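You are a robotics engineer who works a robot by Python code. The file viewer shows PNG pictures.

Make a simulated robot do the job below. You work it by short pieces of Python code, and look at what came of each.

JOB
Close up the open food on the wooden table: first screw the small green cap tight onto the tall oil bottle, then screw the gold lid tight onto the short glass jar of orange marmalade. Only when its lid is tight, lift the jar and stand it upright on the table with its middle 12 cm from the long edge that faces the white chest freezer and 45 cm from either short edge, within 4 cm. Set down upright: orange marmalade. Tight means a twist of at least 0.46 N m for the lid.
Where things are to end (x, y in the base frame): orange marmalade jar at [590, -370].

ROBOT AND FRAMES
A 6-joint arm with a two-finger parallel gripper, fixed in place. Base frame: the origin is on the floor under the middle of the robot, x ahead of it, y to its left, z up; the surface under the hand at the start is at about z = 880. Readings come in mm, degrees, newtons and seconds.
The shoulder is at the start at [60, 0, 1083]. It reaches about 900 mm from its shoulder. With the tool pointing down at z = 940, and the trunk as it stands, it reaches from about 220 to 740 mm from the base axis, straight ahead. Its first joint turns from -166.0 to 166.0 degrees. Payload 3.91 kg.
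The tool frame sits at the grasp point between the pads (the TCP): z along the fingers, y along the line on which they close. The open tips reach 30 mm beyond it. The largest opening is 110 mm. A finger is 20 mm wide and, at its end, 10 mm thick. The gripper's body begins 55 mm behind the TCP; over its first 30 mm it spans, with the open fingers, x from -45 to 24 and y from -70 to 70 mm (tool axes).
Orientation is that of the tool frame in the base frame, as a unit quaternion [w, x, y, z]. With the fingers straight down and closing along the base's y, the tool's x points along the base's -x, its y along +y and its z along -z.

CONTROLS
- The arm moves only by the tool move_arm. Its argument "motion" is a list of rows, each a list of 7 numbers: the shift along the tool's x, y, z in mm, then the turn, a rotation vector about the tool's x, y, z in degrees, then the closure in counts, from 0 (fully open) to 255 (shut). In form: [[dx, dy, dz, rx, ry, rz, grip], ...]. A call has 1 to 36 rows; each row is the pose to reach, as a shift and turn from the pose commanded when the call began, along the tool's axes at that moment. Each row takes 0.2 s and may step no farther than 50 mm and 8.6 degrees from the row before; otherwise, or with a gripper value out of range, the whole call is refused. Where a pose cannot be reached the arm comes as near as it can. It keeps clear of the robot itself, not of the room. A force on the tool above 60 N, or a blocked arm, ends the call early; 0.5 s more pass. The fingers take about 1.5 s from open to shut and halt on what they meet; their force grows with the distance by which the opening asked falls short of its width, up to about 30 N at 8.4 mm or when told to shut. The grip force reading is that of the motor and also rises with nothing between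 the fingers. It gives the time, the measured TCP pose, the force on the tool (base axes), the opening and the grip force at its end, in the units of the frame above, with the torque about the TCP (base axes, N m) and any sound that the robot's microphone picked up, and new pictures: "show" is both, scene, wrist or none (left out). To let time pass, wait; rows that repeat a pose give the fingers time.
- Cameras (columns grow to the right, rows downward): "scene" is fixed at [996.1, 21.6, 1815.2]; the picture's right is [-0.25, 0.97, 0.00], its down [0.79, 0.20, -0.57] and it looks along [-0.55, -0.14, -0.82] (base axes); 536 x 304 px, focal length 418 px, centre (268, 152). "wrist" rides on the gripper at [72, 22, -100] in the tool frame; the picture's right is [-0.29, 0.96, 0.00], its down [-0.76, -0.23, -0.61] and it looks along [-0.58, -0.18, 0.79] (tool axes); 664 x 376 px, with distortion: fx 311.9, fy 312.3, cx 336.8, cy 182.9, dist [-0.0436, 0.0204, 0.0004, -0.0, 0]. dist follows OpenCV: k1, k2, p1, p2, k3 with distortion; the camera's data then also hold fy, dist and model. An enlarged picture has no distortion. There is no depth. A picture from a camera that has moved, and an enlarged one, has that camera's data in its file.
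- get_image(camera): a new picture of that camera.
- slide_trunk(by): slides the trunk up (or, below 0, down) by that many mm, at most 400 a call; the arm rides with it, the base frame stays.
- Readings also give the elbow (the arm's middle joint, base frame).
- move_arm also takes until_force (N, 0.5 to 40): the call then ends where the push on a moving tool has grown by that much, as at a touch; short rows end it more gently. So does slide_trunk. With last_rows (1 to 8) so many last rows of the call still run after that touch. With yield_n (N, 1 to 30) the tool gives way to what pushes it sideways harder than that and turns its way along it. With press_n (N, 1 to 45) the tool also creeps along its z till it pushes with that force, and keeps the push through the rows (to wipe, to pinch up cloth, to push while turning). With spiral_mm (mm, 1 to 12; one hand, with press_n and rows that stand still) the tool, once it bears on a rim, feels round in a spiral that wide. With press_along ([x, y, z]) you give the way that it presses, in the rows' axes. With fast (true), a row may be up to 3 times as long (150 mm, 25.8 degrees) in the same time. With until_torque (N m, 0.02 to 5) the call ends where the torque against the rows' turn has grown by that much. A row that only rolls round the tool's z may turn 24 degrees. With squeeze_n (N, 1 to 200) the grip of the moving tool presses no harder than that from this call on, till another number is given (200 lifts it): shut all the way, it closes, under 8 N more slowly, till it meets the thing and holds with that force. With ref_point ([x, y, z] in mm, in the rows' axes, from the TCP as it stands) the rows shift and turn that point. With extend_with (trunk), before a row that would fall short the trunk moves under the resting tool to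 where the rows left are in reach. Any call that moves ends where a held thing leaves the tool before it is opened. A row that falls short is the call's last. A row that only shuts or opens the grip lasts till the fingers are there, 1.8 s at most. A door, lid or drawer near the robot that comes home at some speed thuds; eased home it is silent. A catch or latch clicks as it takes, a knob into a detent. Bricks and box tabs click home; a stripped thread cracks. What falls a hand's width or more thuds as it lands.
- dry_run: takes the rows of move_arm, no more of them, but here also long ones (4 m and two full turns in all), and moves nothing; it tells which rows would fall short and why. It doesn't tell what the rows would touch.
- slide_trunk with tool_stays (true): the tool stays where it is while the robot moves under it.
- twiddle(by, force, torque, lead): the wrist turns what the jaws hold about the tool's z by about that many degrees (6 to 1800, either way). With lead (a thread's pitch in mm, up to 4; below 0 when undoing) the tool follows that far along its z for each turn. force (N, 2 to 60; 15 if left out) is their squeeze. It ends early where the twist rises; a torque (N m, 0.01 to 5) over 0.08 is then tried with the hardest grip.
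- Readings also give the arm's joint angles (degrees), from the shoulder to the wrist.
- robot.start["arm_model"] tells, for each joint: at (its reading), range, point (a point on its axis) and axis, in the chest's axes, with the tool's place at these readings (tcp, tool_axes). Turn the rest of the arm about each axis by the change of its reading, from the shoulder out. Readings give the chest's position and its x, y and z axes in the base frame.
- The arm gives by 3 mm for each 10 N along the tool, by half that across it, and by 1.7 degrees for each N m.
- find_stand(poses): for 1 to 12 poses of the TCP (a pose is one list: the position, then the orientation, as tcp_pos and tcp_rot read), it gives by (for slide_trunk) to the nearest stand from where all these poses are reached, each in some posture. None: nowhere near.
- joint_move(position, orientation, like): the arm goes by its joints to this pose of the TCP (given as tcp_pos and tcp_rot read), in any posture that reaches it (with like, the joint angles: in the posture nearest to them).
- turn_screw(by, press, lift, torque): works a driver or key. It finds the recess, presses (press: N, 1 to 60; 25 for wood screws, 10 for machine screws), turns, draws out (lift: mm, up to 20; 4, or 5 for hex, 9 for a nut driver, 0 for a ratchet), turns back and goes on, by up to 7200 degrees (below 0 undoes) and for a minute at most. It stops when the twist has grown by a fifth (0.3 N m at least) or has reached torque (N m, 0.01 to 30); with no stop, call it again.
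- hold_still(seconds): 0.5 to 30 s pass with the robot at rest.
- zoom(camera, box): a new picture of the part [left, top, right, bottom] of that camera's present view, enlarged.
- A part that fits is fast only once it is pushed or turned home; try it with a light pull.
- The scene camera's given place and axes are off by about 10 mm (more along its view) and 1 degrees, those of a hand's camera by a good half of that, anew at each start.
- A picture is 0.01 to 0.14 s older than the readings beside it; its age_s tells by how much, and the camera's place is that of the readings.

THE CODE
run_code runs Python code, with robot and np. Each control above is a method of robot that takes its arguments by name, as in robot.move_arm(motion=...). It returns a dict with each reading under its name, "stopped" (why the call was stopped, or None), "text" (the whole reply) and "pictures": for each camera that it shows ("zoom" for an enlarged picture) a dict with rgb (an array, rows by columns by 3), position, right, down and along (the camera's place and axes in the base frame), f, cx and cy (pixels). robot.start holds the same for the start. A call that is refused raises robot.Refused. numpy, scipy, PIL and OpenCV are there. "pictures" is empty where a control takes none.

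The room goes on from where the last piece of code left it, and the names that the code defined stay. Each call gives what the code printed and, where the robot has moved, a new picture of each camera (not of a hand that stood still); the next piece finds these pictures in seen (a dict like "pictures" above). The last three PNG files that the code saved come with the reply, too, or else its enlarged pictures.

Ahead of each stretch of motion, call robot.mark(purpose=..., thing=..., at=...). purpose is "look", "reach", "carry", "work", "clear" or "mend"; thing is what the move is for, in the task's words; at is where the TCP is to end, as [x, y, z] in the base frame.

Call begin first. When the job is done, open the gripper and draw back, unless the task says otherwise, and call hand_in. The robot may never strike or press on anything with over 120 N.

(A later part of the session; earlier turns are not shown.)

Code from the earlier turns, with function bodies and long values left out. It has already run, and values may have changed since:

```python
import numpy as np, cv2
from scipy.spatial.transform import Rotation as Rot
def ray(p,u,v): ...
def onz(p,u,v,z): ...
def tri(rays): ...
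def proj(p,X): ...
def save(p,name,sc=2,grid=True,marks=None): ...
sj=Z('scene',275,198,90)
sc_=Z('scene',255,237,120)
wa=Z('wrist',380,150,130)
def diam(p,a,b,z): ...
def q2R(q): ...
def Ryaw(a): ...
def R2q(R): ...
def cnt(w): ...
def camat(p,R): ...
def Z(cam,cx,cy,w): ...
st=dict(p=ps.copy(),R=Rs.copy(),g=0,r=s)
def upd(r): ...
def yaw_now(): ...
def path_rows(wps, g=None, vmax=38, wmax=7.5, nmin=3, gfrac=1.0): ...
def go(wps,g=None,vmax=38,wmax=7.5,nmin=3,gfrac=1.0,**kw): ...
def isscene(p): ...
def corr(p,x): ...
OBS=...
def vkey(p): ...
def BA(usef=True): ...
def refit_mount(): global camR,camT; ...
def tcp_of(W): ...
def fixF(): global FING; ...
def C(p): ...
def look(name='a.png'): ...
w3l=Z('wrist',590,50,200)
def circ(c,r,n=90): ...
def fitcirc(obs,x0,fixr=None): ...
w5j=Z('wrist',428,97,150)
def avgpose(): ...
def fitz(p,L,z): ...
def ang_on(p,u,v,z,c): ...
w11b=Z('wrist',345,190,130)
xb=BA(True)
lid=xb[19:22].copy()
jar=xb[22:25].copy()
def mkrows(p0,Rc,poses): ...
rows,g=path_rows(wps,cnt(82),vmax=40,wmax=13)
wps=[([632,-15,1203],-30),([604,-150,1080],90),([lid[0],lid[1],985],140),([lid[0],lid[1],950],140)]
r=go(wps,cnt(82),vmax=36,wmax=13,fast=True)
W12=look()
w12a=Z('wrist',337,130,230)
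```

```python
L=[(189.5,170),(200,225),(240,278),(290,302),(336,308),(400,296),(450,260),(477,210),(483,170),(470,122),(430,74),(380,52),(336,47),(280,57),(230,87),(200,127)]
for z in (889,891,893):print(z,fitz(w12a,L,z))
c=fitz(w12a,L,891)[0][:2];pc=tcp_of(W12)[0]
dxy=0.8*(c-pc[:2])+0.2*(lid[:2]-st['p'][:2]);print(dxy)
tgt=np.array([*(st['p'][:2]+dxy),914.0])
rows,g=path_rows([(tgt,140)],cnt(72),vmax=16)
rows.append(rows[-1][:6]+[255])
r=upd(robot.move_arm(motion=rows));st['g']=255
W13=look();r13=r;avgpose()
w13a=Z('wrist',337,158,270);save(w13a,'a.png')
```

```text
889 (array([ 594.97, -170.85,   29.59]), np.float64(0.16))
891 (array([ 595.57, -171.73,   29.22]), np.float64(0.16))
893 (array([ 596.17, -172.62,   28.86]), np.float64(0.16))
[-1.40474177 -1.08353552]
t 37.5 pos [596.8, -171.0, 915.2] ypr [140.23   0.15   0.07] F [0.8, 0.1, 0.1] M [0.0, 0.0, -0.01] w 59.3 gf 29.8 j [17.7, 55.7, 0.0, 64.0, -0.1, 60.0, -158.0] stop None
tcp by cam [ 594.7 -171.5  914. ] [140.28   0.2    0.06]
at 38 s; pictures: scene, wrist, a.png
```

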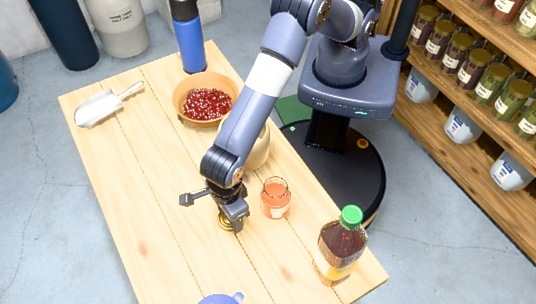

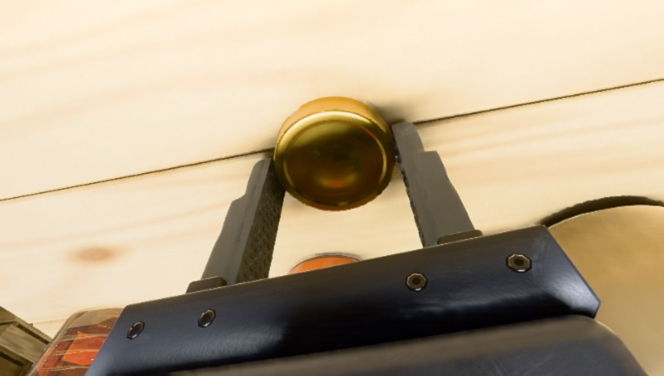

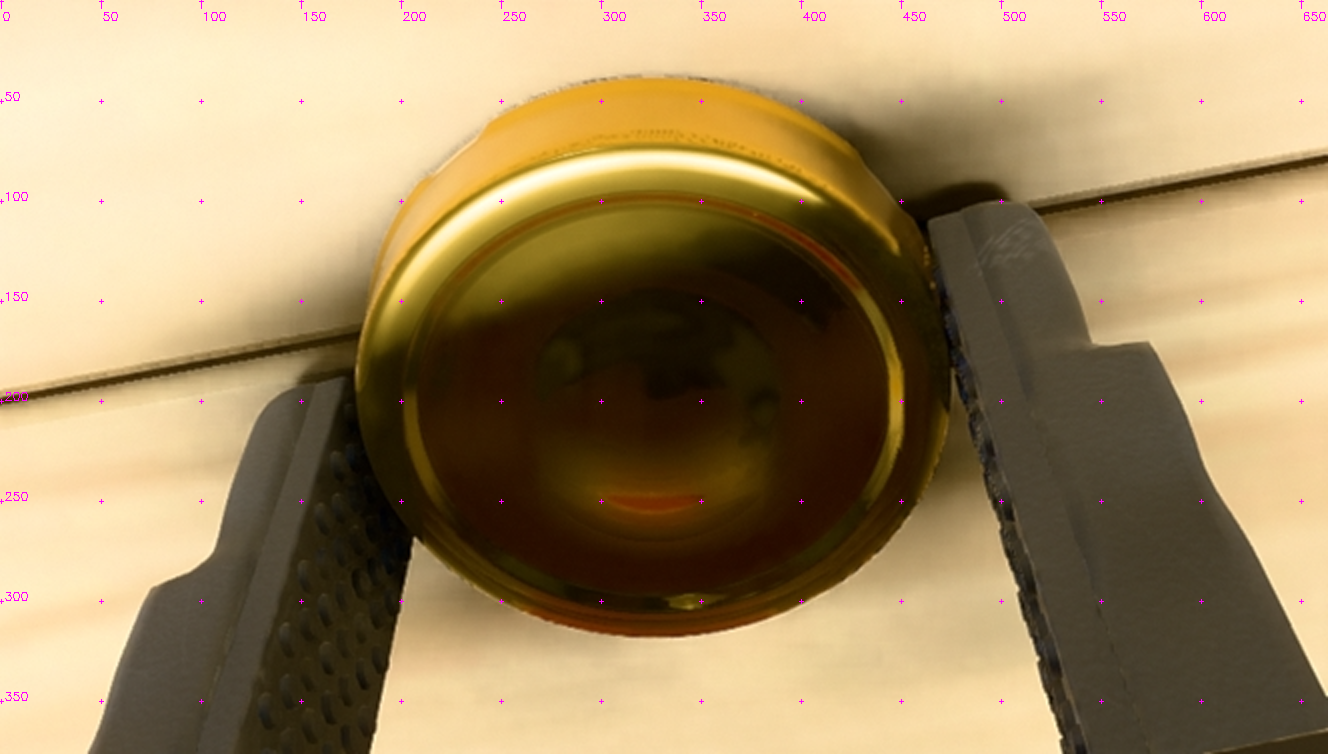

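```python
L13=[(178,190),(186,235),(210,273),(260,305),(326,317),(400,302),(450,265),(472,220),(475,185),(462,145),(420,96),(370,75),(326,71),(270,81),(220,110),(190,147)]
pc,Rc=tcp_of(W13)
for dz in (21.5,23.5,25.5):
    c=fitz(w13a,L13,pc[2]-dz);print(dz,c,Rc.T@(np.array([*c[0][:2],pc[2]-dz])-pc))
robot.mark(purpose='carry',thing='gold lid',at=[537,-76,1008])
r=go([([592,-165,990],143),([566,-122,1042],150),([jar[0],jar[1],1038],155)],vmax=30)
W14=look();r14=r;avgpose()
w14a=Z('wrist',337,140,250);save(w14a,'a.png',marks=[proj(C(w14a),circ(jar,26.3))])
g14=Z('scene',275,190,90);save(g14,'b.png',marks=[proj(C(g14),circ(st['p']+[0,0,-33.3],30.3)),proj(C(g14),circ(jar,26.3))])
```

```text
21.5 (array([ 595.08, -172.35,   28.88]), np.float64(0.19)) [ 0.81192793  0.39999988 21.50347761]
23.5 (array([ 594.34, -171.22,   29.35]), np.float64(0.2)) [-0.48641456  0.00134405 23.49844134]
25.5 (array([ 593.59, -170.09,   29.82]), np.float64(0.2)) [-1.79244931 -0.39092205 25.49338508]
t 39.7 pos [537.1, -75.7, 1037.7] ypr [154.82  -0.09   0.14] F [0.5, 0.5, -0.3] M [0.04, -0.01, -0.02] w 59.3 gf 29.3 j [9.1, 34.7, 0.0, 77.7, -0.1, 67.6, -163.9] stop None
tcp by cam [ 537.4  -75.7 1038.4] [154.85  -0.09   0.07]
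at 40 s; pictures: scene, wrist, a.png, b.png
```

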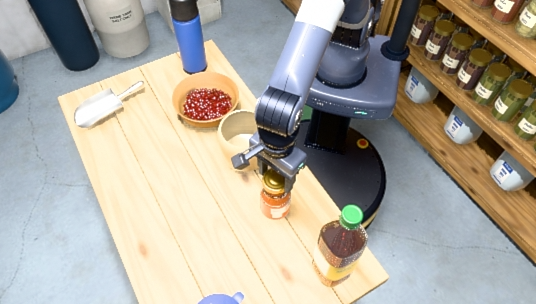

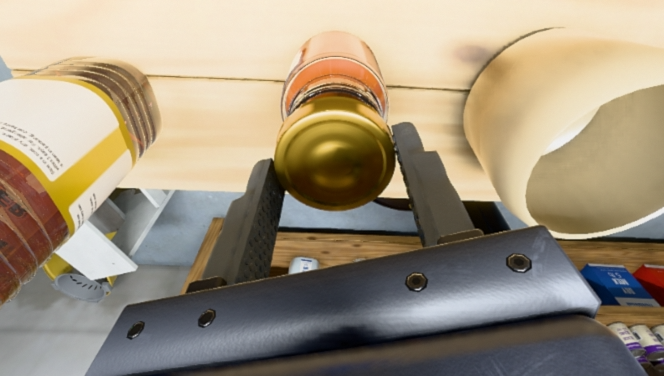

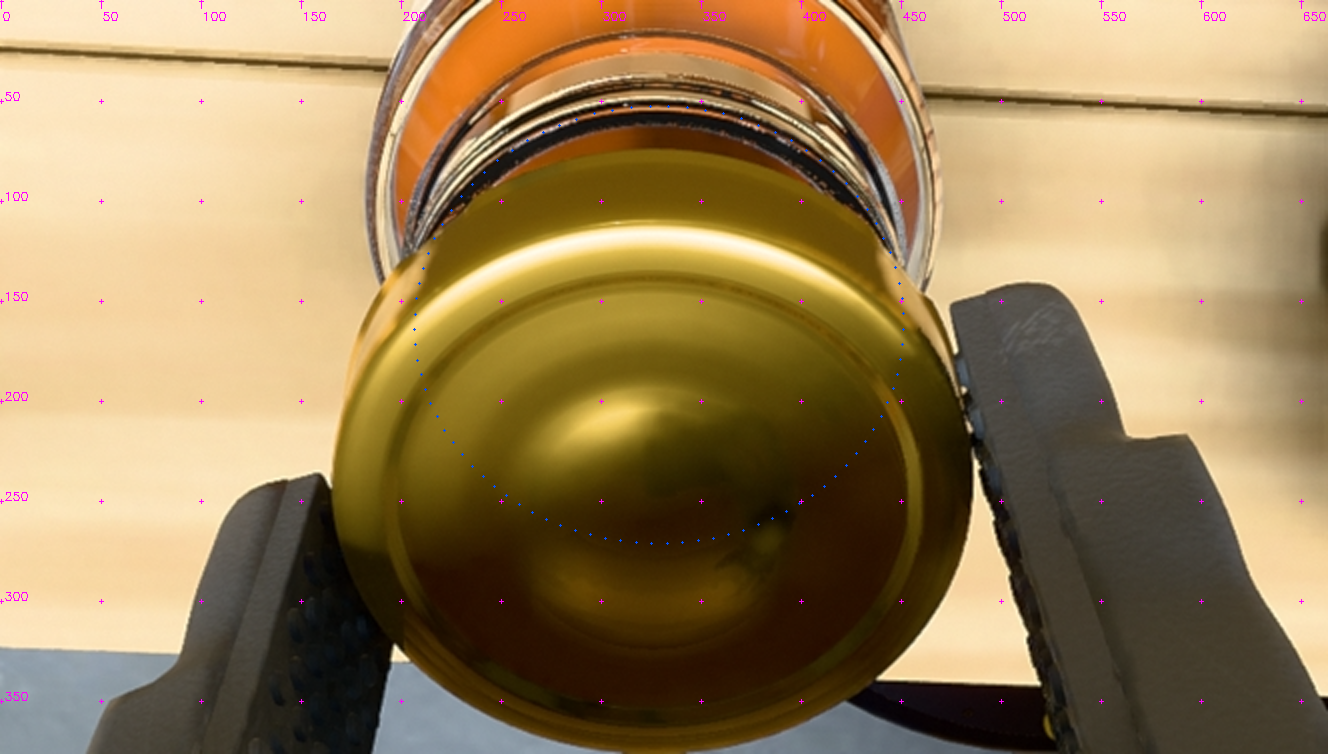

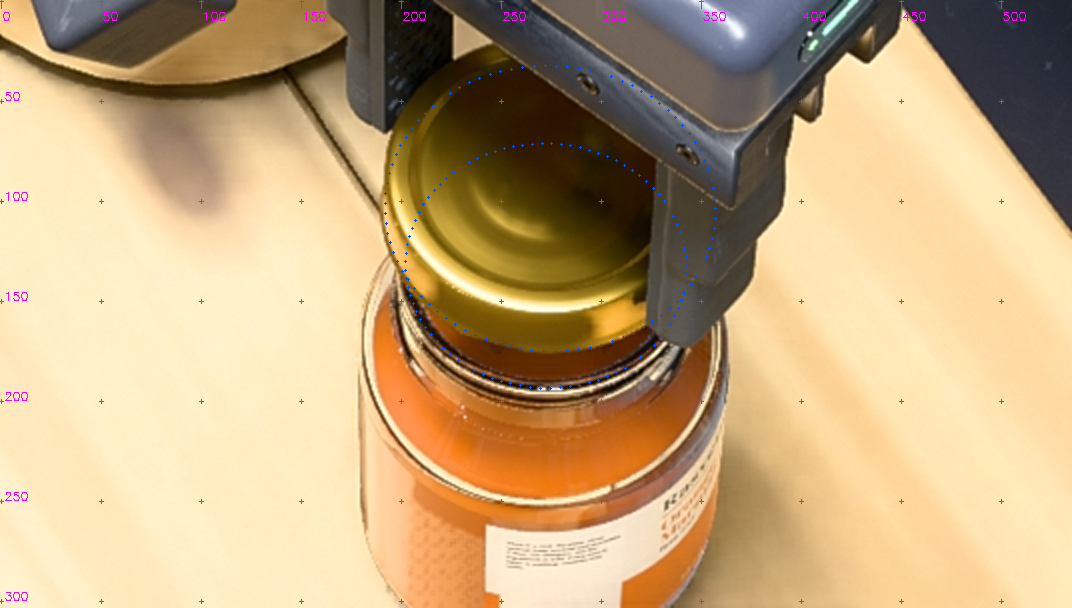

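```python
r=upd(robot.move_arm(motion=[[0,0,z,0,0,0,255] for z in (4,9,14,18.5,22,24.5,26.5,28.5,30.5,32.5,34.5,36)],until_force=4))
W15=look();r15=r;avgpose()
w15a=Z('wrist',337,120,300);save(w15a,'a.png')
g15=Z('scene',275,198,90);save(g15,'b.png')
```

```text
t 41.5 pos [537.2, -75.7, 1017.4] ypr [154.82  -0.09   0.14] F [0.1, 0.6, 0.5] M [-0.02, 0.01, -0.05] w 59.3 gf 29.8 j [9.1, 36.4, 0.0, 79.0, 0.0, 64.7, -163.9] stop stopped in row 7: the force on the tool changed by as much as was asked; the commanded pose now lies on the row's line, as far along as the tool got
tcp by cam [ 536.4  -76.4 1017.9] [154.86  -0.17   0.03]
at 42 s; pictures: scene, wrist, a.png, b.png
```

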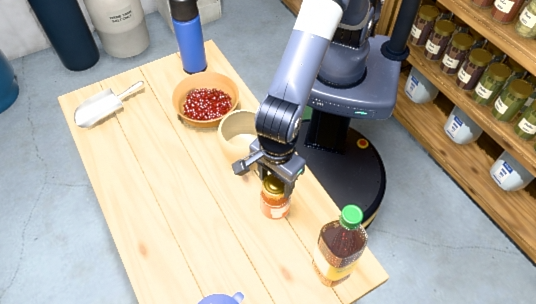

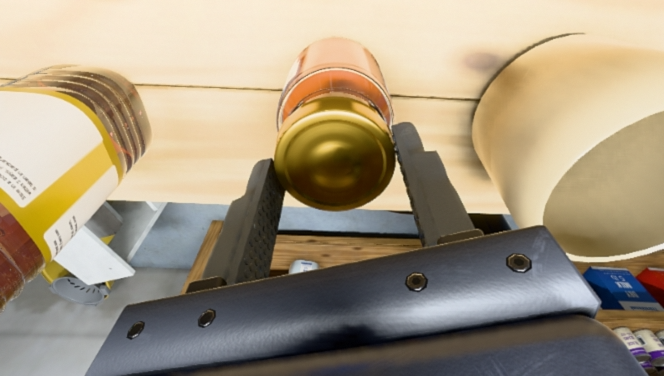

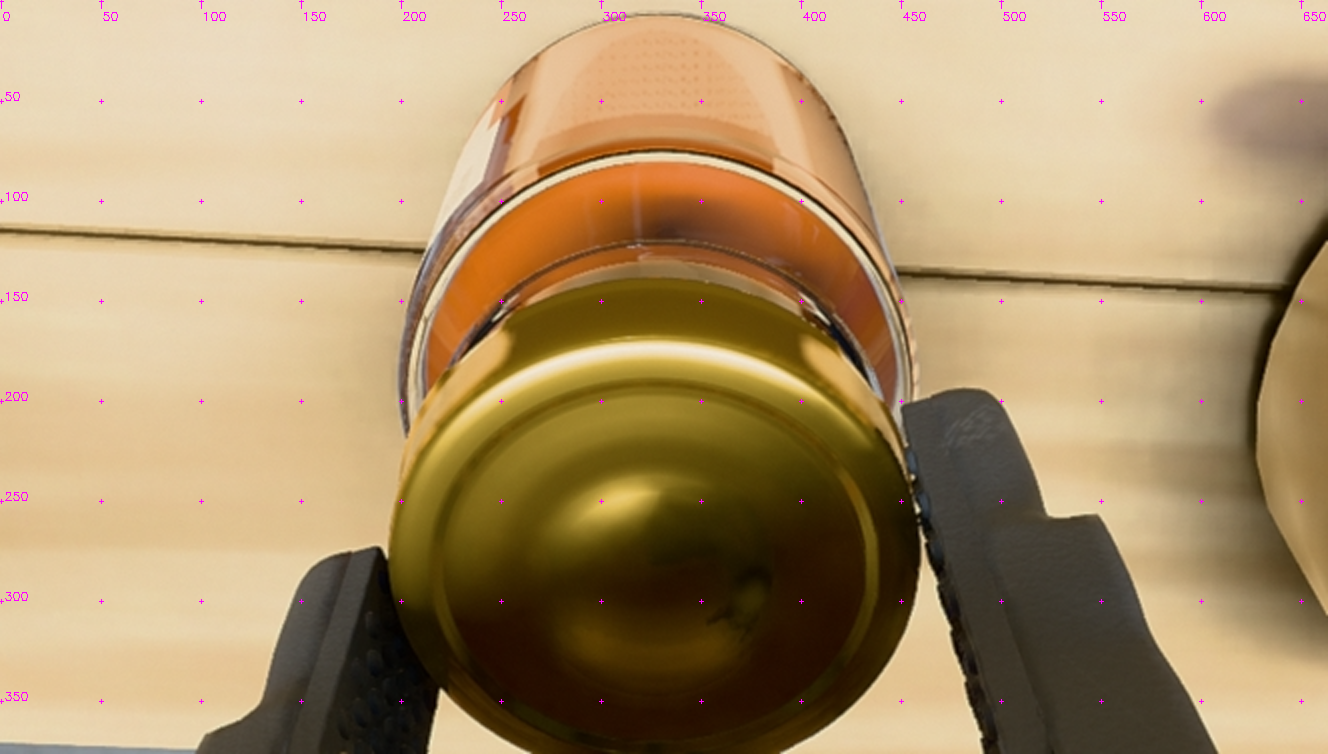

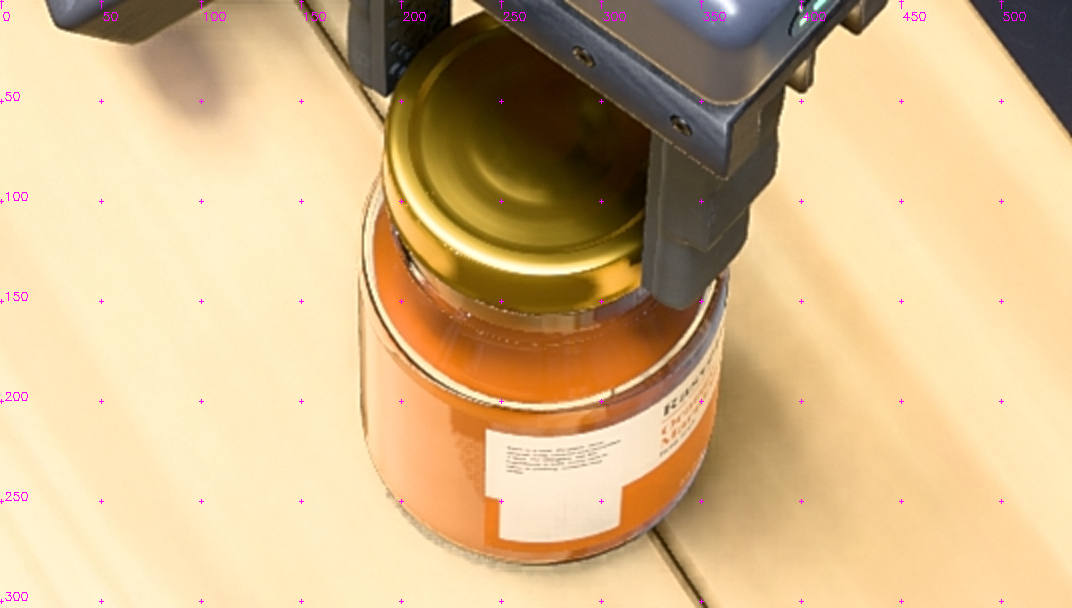

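```python
print('jar mouth scene',fitz(sj,[(199,85),(206,55),(230,31),(270,20.5),(310,29),(337,54),(346,85),(336,117),(310,140),(275,149),(235,141),(208,116)],982))
print('lid bottom scene',fitz(g15,[(193,103),(205,127),(225,145),(250,154),(275,156),(300,153),(320,144)],984))
print('lid shoulder scene',fitz(g15,[(192,75),(197,102),(215,125),(240,138),(270,142),(300,138),(320,129),(200,45),(235,14)],994))
pc,Rc=tcp_of(W15);print(pc)
for z in (881,883):print('base',z,fitz(w15a,[(235,72),(255,42),(290,16),(333,6),(375,15),(405,40),(425,72)],z))
print('rim14',fitz(w14a,[(215,112),(240,84),(280,60),(328,51),(375,59),(415,84),(440,115)],982),tcp_of(W14)[0])
```

```text
jar mouth scene (array([536.49, -76.33,  27.72]), np.float64(0.19))
lid bottom scene (array([538.18, -76.27,  30.46]), np.float64(0.24))
lid shoulder scene (array([539.7 , -76.82,  28.89]), np.float64(0.32))
[ 536.40855106  -76.37680776 1017.86316705]
base 881 (array([533.73, -75.86,  35.72]), np.float64(0.29))
base 883 (array([534.28, -76.34,  35.42]), np.float64(0.29))
rim14 (array([536.58, -75.49,  26.99]), np.float64(0.11)) [ 537.42405079  -75.7020483  1038.33520668]
at 42 s; pictures: none, as the robot has not moved
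```

```python
d=st['R'].T@np.array([-1.4,0.0,0])
r=upd(robot.move_arm(motion=[[float(d[0]),float(d[1]),z,0,0,0,255] for z in (-0.3,1,2.5,4,5.5,7,8.5,10,11.5,13)],until_force=5))
W16=look();r16=r;avgpose()
w16a=Z('wrist',337,120,300);save(w16a,'a.png')
g16=Z('scene',275,198,90);save(g16,'b.png')
```

```text
t 43.8 pos [535.5, -76.4, 1009.5] ypr [154.82   0.02   0.11] F [-0.6, -0.6, 2.0] M [-0.03, -0.07, -0.01] w 59.3 gf 29.4 j [9.1, 36.7, 0.0, 79.9, -0.1, 63.4, -163.9] stop stopped in row 9: the force on the tool changed by as much as was asked; the commanded pose now lies on the row's line, as far along as the tool got
tcp by cam [ 535.6  -76.1 1010.6] [154.79  -0.04   0.12]
at 44 s; pictures: scene, wrist, a.png, b.png
```

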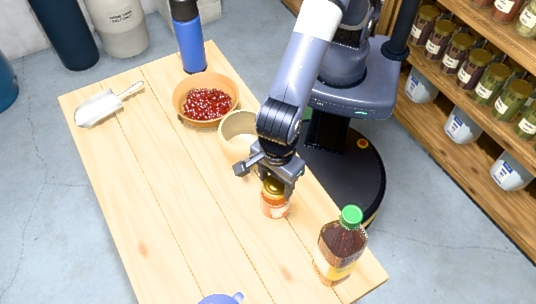

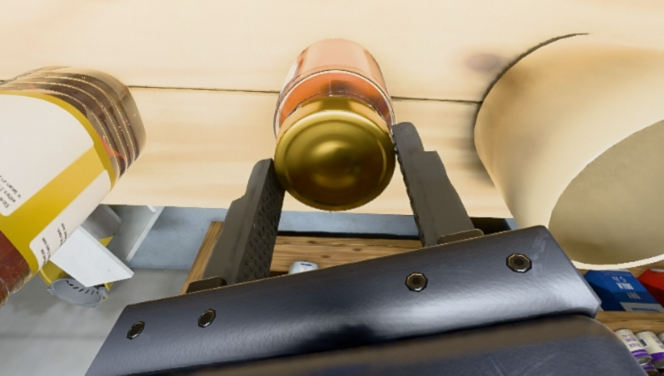

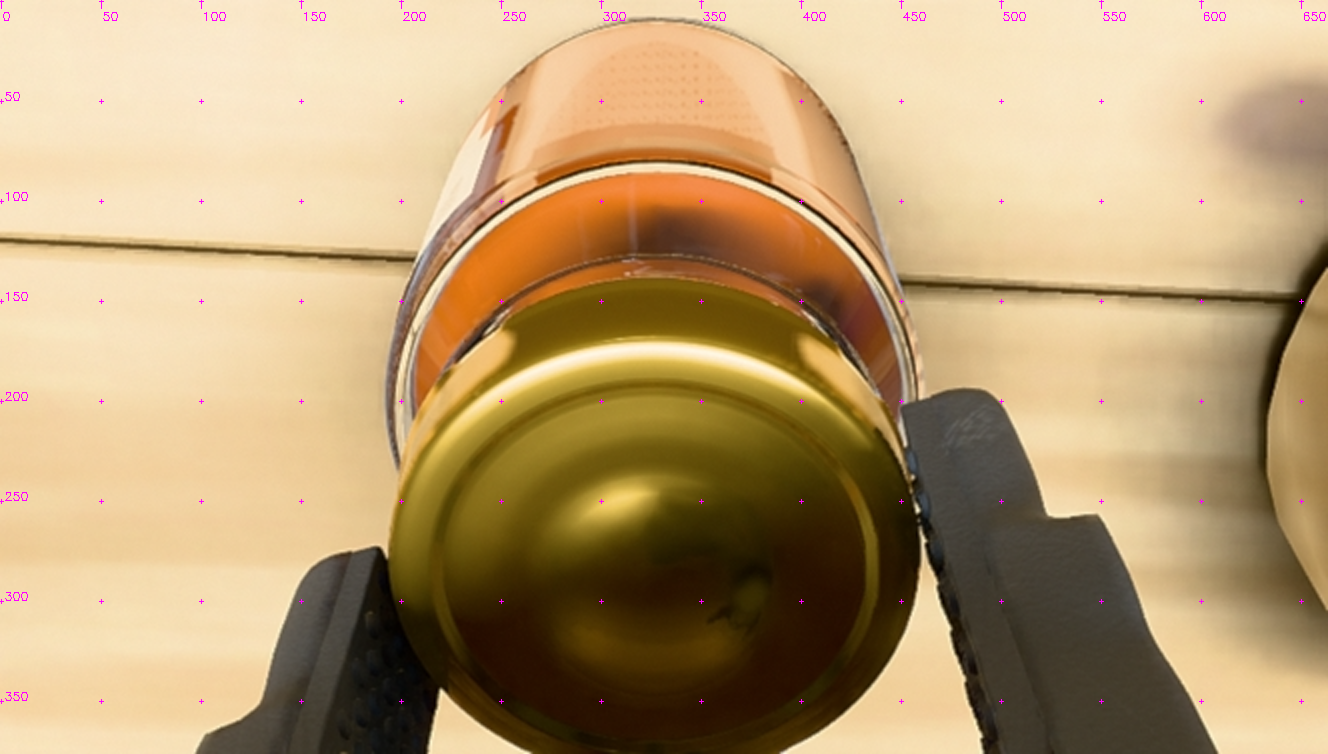

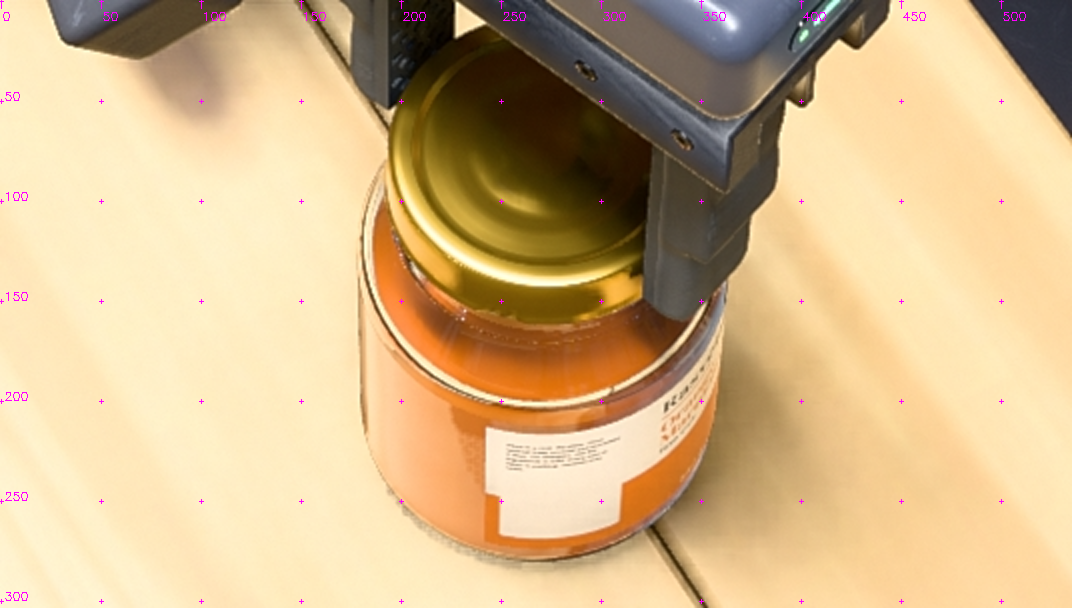

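```python
robot.mark(purpose='work',thing='gold lid',at=[535.5,-76,1007])
ang=np.cumsum([0,6,12]+[16]*11+[10]+[5.8]*21)
r=upd(robot.move_arm(motion=[[0,0,0,0,0,float(a),255] for a in ang],press_n=20,until_torque=0.22))
W17=look();r17=r;avgpose()
w17a=Z('wrist',337,120,300);save(w17a,'a.png')
g17=Z('scene',275,198,90);save(g17,'b.png')
```

```text
t 49.3 pos [535.0, -76.2, 1006.9] ypr [-97.06  -0.09  -0.08] F [-1.0, -0.3, 1.2] M [-0.02, 0.05, 0.0] w 59.3 gf 29.9 j [9.2, 37.0, 0.0, 79.9, -0.1, 63.0, 87.8] stop stopped in row 25: the torque grew by the amount asked; the commanded pose is now the measured one
tcp by cam [ 536.2  -77.1 1007.4] [-97.01   0.     0.08]
at 49 s; pictures: scene, wrist, a.png, b.png
```

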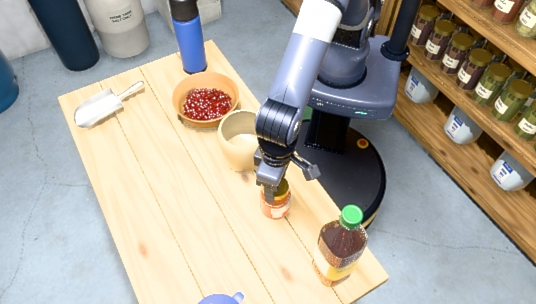

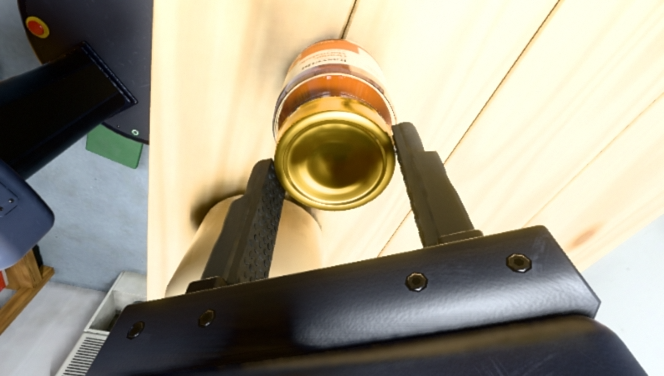

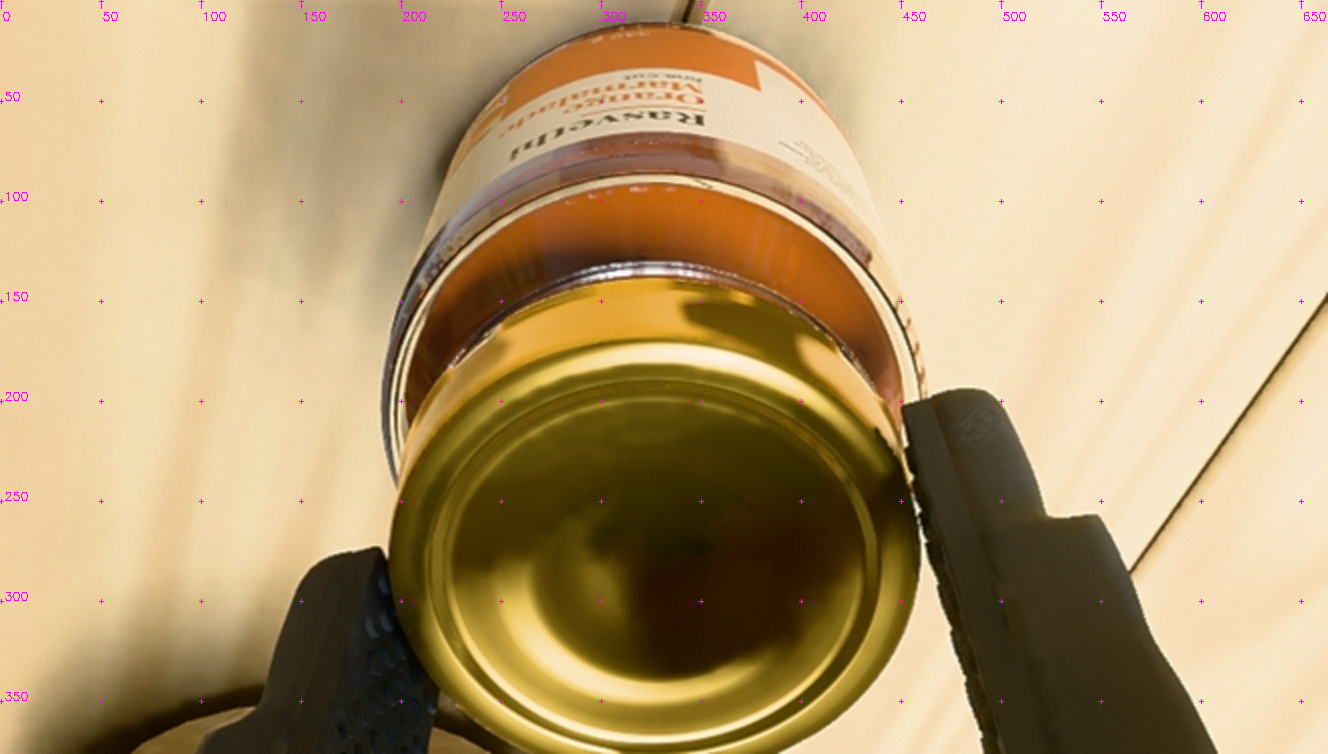

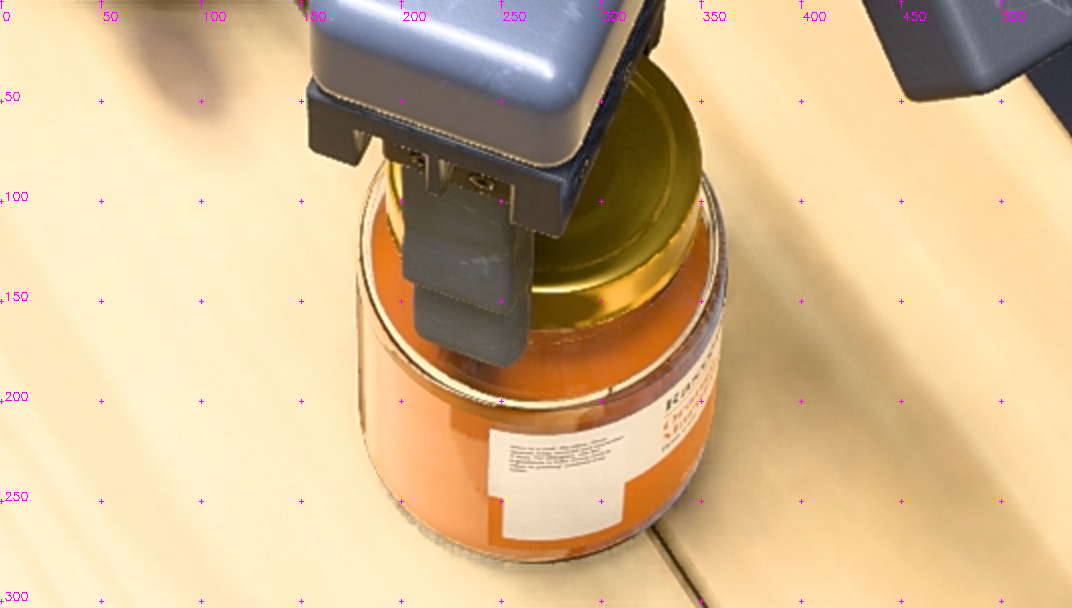

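```python
ang=[0,0,0,0]+list(np.arange(1,17)*1.4)+[22.4,22.4]
r=upd(robot.move_arm(motion=[[0,0,0,0,0,float(a),255] for a in ang],press_n=42,until_torque=0.6))
print(r['text'])
W18=look();r18=r;avgpose()
w18a=Z('wrist',337,120,300);save(w18a,'a.png')
g18=Z('scene',275,198,90);save(g18,'b.png')
```

```text
t 55.4 pos [536.1, -78.0, 994.6] ypr [-118.56   -0.06    0.1 ] F [-4.7, -2.3, 43.1] M [0.14, 0.53, 0.51] w 59.4 gf 29.9 j [9.3, 38.6, 0.0, 80.2, -0.1, 61.1, 109.3] stop None
t: 55.4
tcp_pos: [536.1, -78.0, 994.6]
tcp_rot: [0.001, 0.86, 0.511, 0.0]
contact_force: [-4.7, -2.3, 43.1]
mean force: [-3.32, -1.88, 42.24]
moment: [0.14, 0.53, 0.51]
width: 59.4
gripper_force: 29.9
joint angles: [9.3, 38.6, 0.0, 80.2, -0.1, 61.1, 109.3]
elbow: [261.8, -35.5, 1387.1]
joints allow a turn about the tool's z of: [60.0, -280.0]
trunk travel left (down, up): [-523.0, 67.0]
chest position: [-1.5, -0.7, 1082.5]
chest axes: [[1.0, -0.0002, 0.0017], [0.0002, 1.0, -0.0003], [-0.0017, 0.0003, 1.0]]
tcp by cam [536.2 -78.7 992.2] [-118.63    0.05    0.19]
at 55 s; pictures: scene, wrist, a.png, b.png
```

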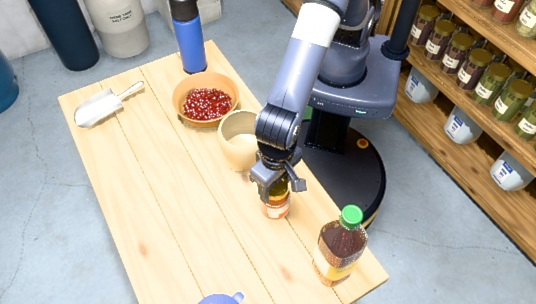

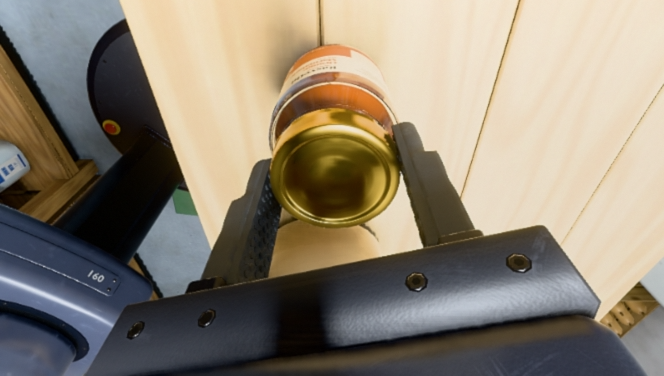

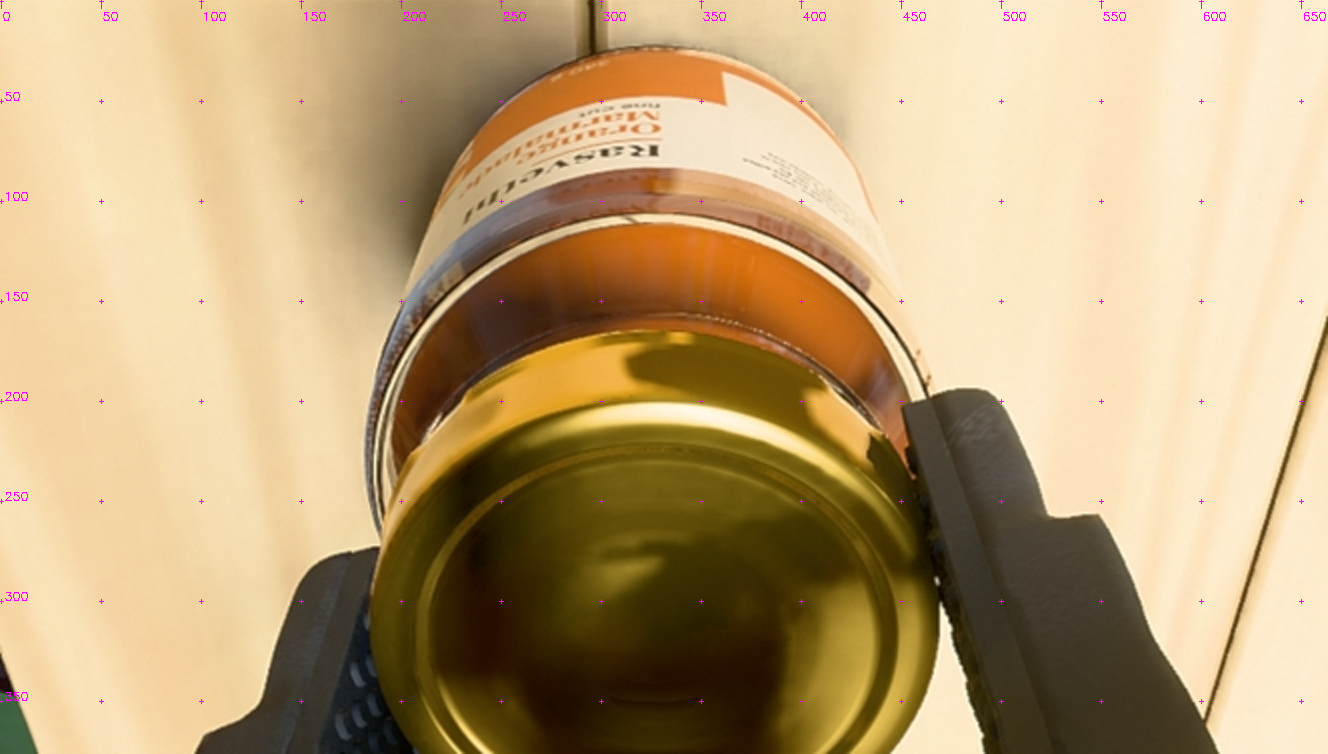

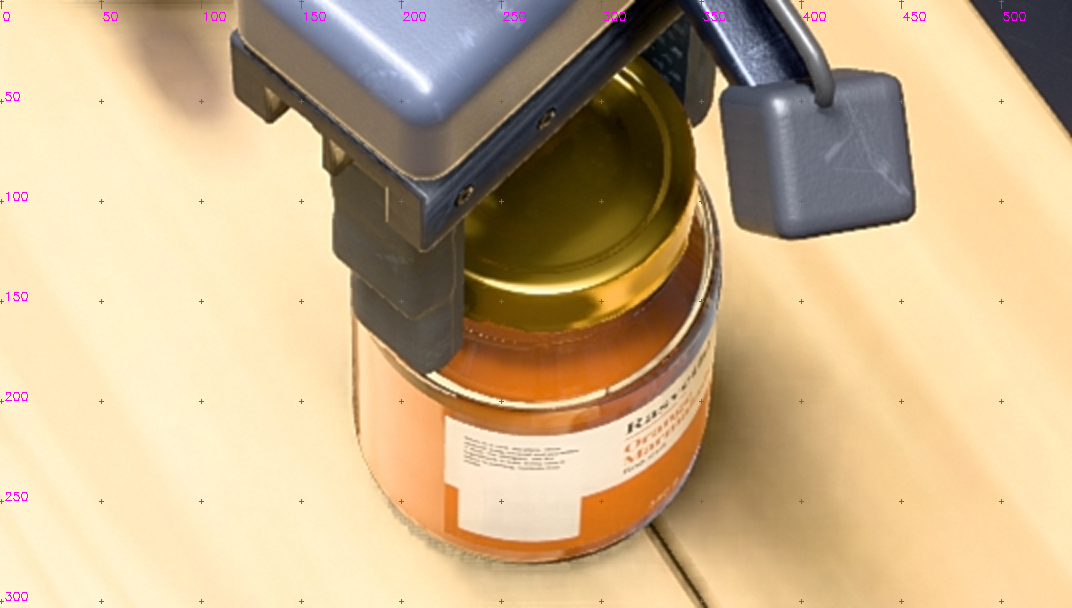

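```python
robot.mark(purpose='mend',thing='gold lid',at=[536,-78,1020])
r=upd(robot.move_arm(motion=[[0,0,0,0,0,-0.8,255]]*3,press_n=2))
W19=look();r19=r;avgpose()
w19a=Z('wrist',337,140,340);save(w19a,'a.png')
g19=Z('scene',275,198,90);save(g19,'b.png')
```

```text
t 56.3 pos [536.0, -77.6, 994.7] ypr [-118.82   -0.06    0.1 ] F [-0.4, -2.1, 1.9] M [-0.08, -0.02, 0.0] w 59.9 gf 29.8 j [9.2, 38.0, 0.0, 80.8, -0.2, 61.0, 109.6] stop None
tcp by cam [536.2 -78.4 992.4] [-118.81   -0.07    0.27]
at 56 s; pictures: scene, wrist, a.png, b.png
```

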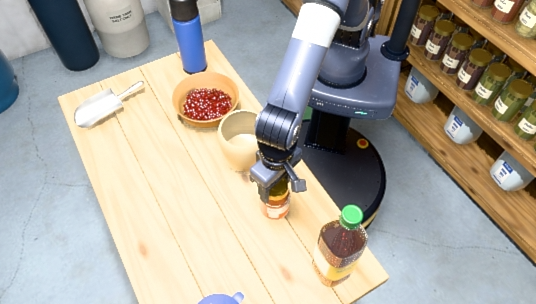

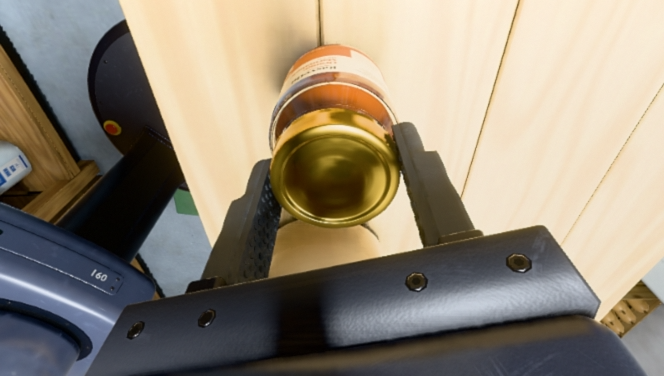

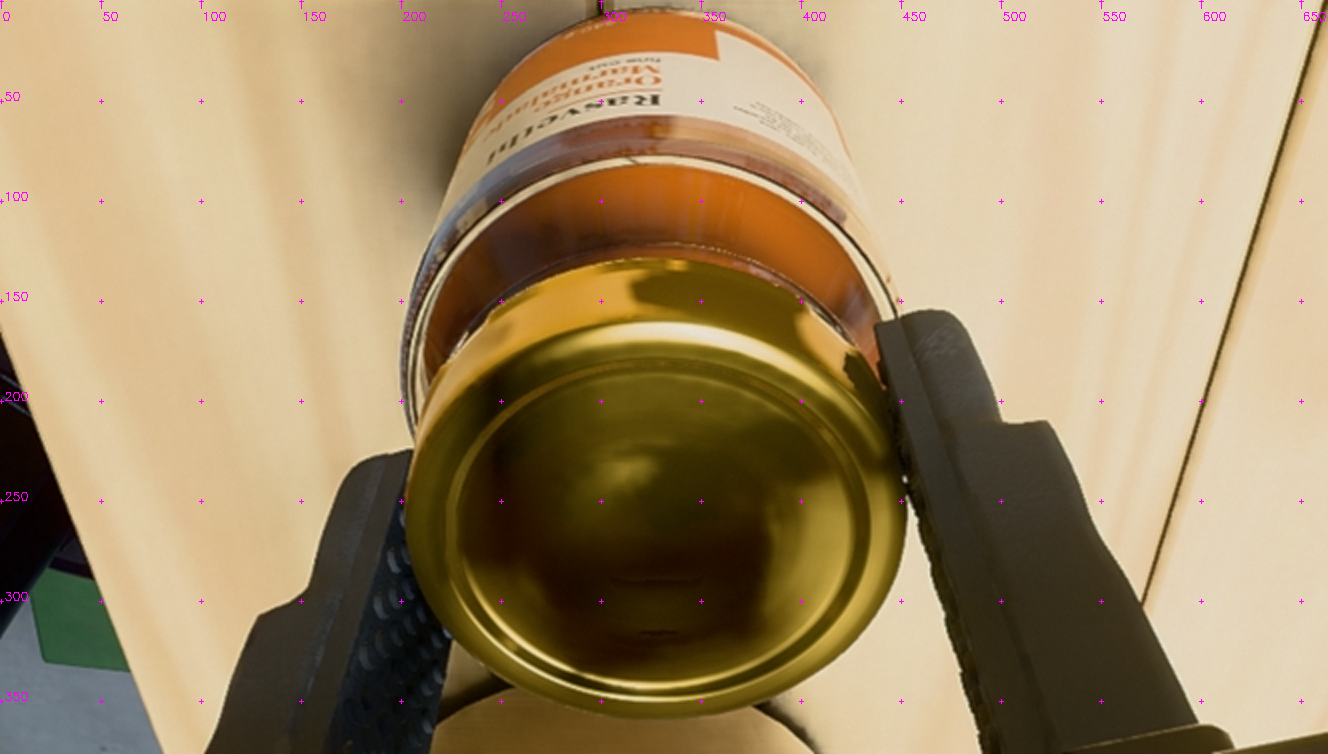

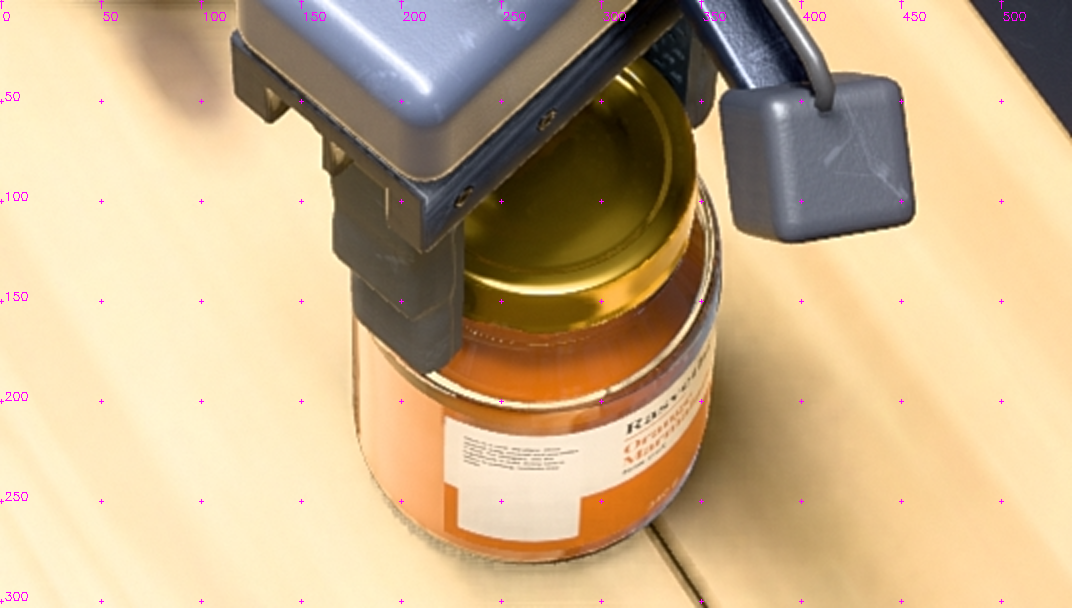

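```python
L19=[(202,258),(210,298),(240,335),(280,353),(328,359),(385,349),(425,322),(448,285),(453,255),(440,213),(405,178),(365,163),(328,159),(280,168),(240,191),(212,223)]
pc,Rc=tcp_of(W19)
for dz in (8,10,12):
    c=fitz(w19a,L19,pc[2]-dz);print(dz,c,Rc.T@(np.array([*c[0][:2],pc[2]-dz])-pc))
g1_,g2_=cnt(68),cnt(44)
r=upd(robot.move_arm(motion=[[0,0,0,0,0,0,g1_],[0,0,-8,0,0,0,g1_],[0,0,-20,0,0,0,g1_],[0,0,-28,0,0,0,g1_],[0,0,-29,0,0,0,cnt(64)],[0,0,-29,0,0,0,g2_]]));st['g']=g2_
W20=look();r20=r;avgpose()
w20a=Z('wrist',337,120,300);save(w20a,'a.png')
g20=Z('scene',275,198,90);save(g20,'b.png')
```

```text
8 (array([537.15, -77.81,  28.64]), np.float64(0.32)) [1.00418093 0.54543543 8.00146134]
10 (array([536.06, -78.88,  29.16]), np.float64(0.32)) [-0.45627601  0.09659255 10.0011127 ]
12 (array([534.97, -79.95,  29.69]), np.float64(0.33)) [-1.91673296 -0.35225033 12.00076407]
t 58.4 pos [535.4, -78.4, 1020.5] ypr [-118.82   -0.16    0.04] F [0.7, 0.2, 0.5] M [0.0, 0.01, 0.04] w 43.4 gf 0.1 j [9.3, 35.9, 0.0, 79.1, -0.2, 64.9, 109.6] stop None
tcp by cam [ 536.3  -77.9 1021.6] [-118.75   -0.28    0.14]
at 58 s; pictures: scene, wrist, a.png, b.png
```

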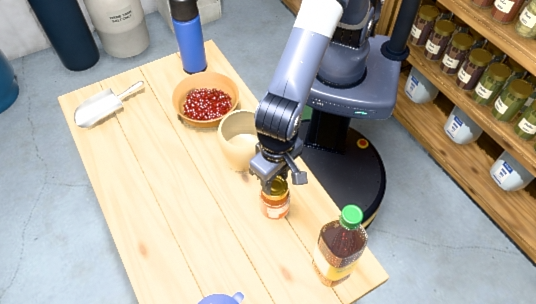

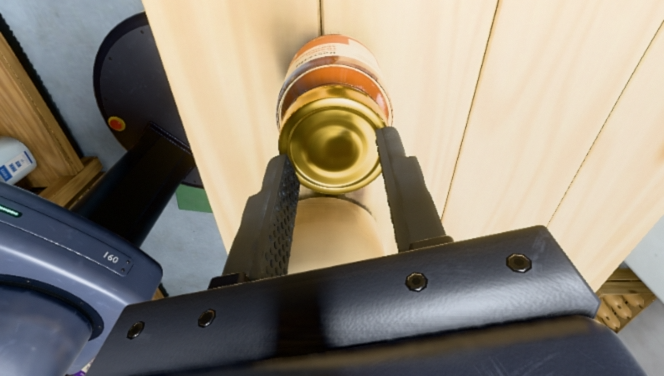

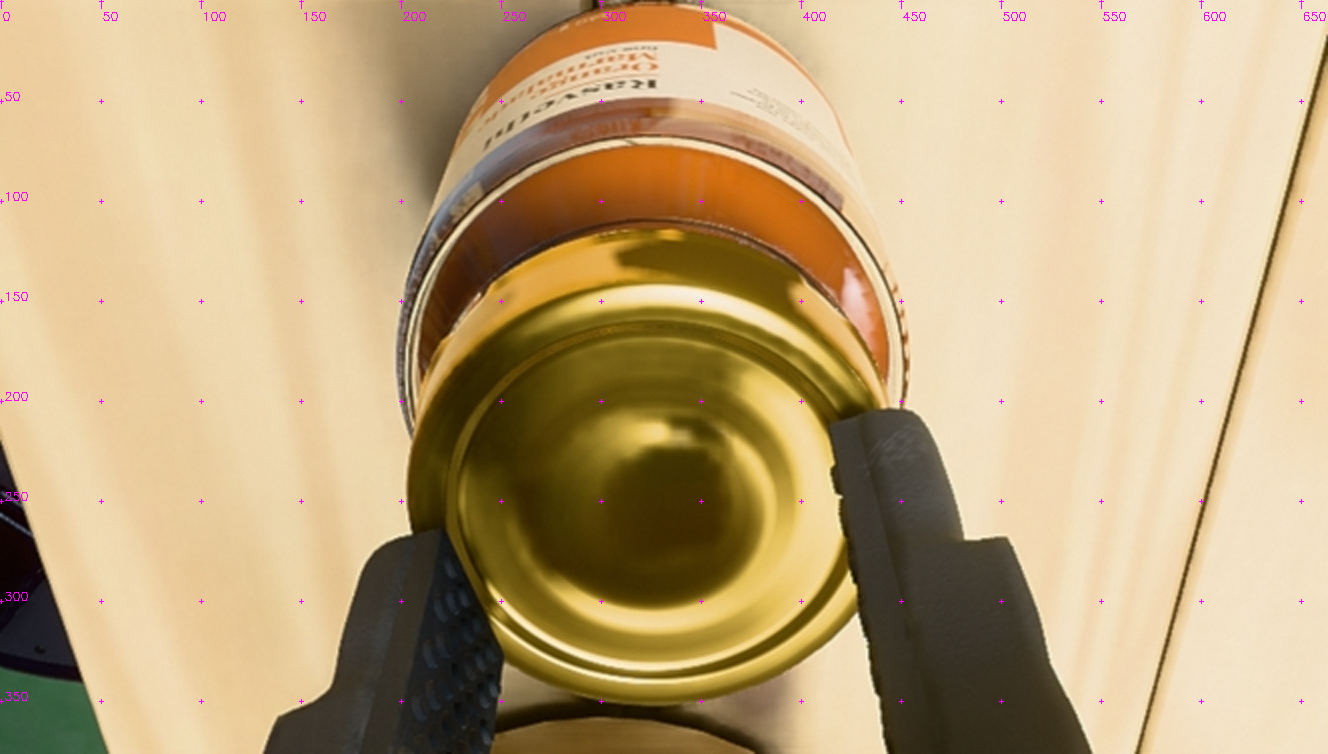

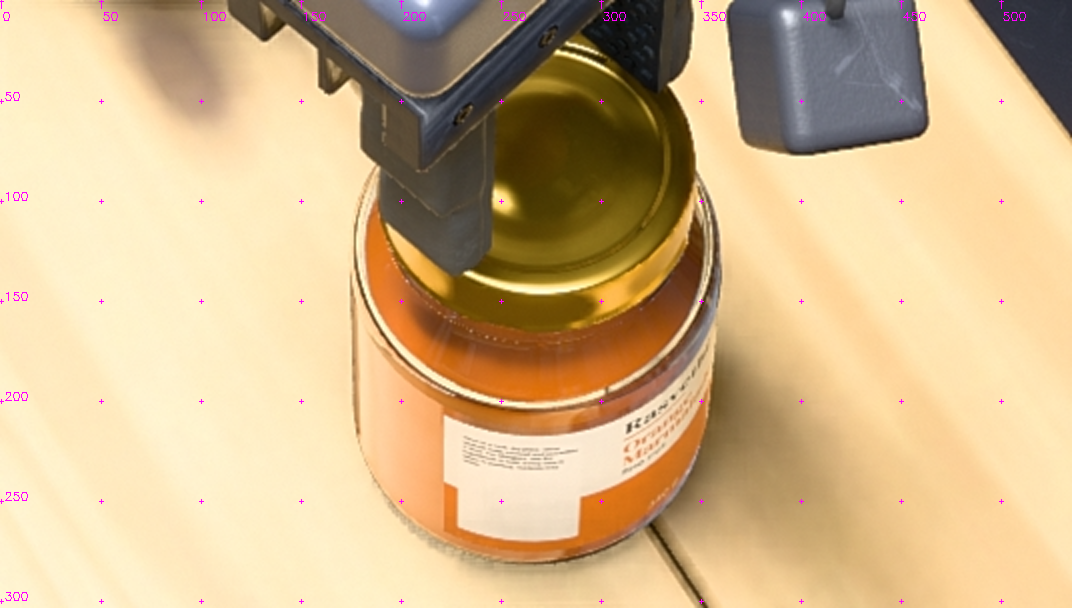

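```python
robot.mark(purpose='work',thing='gold lid',at=[536,-78,1016])
r=upd(robot.move_arm(motion=[[0,0,z,0,0,0,g2_] for z in (2,4,6,7.5,9)],until_force=5))
if r['stopped']:
    ang=[0,0,0]+list(np.arange(1,13)*1.2)+[14.4,14.4]
    r=upd(robot.move_arm(motion=[[0,0,0,0,0,float(a),g2_] for a in ang],press_n=45,until_torque=0.65))
    print(r['text'])
W21=look();r21=r;avgpose()
w21a=Z('wrist',337,120,300);save(w21a,'a.png')
g21=Z('scene',275,198,90);save(g21,'b.png')
```

```text
t 60.0 pos [535.7, -78.2, 1015.9] ypr [-118.82   -0.1    -0.06] F [-0.1, 0.2, 2.4] M [0.04, 0.04, -0.05] w 43.4 gf 0.2 j [9.2, 36.2, 0.0, 79.5, -0.2, 64.2, 109.6] stop stopped in row 5: the force on the tool changed by as much as was asked; the commanded pose now lies on the row's line, as far along as the tool got
t 66.0 pos [535.1, -78.7, 1015.7] ypr [-132.2     0.12    0.3 ] F [-2.6, -0.4, 44.8] M [0.17, 0.29, 0.34] w 43.5 gf 0.1 j [9.3, 36.7, 0.0, 79.1, 0.0, 64.0, 123.0] stop None
t: 66.0
tcp_pos: [535.1, -78.7, 1015.7]
tcp_rot: [0.002, 0.914, 0.405, 0.002]
contact_force: [-2.6, -0.4, 44.8]
mean force: [-2.81, -0.92, 45.37]
moment: [0.17, 0.29, 0.34]
width: 43.5
gripper_force: 0.1
joint angles: [9.3, 36.7, 0.0, 79.1, 0.0, 64.0, 123.0]
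elbow: [248.2, -30.8, 1392.8]
joints allow a turn about the tool's z of: [40.0, -290.0]
trunk travel left (down, up): [-524.0, 66.0]
chest position: [-2.5, 1.4, 1084.3]
chest axes: [[1.0, 0.0, 0.0016], [0.0, 1.0, -0.0005], [-0.0016, 0.0005, 1.0]]
tcp by cam [ 537.   -77.8 1015.5] [-132.3     0.19    0.19]
at 66 s; pictures: scene, wrist, a.png, b.png
```

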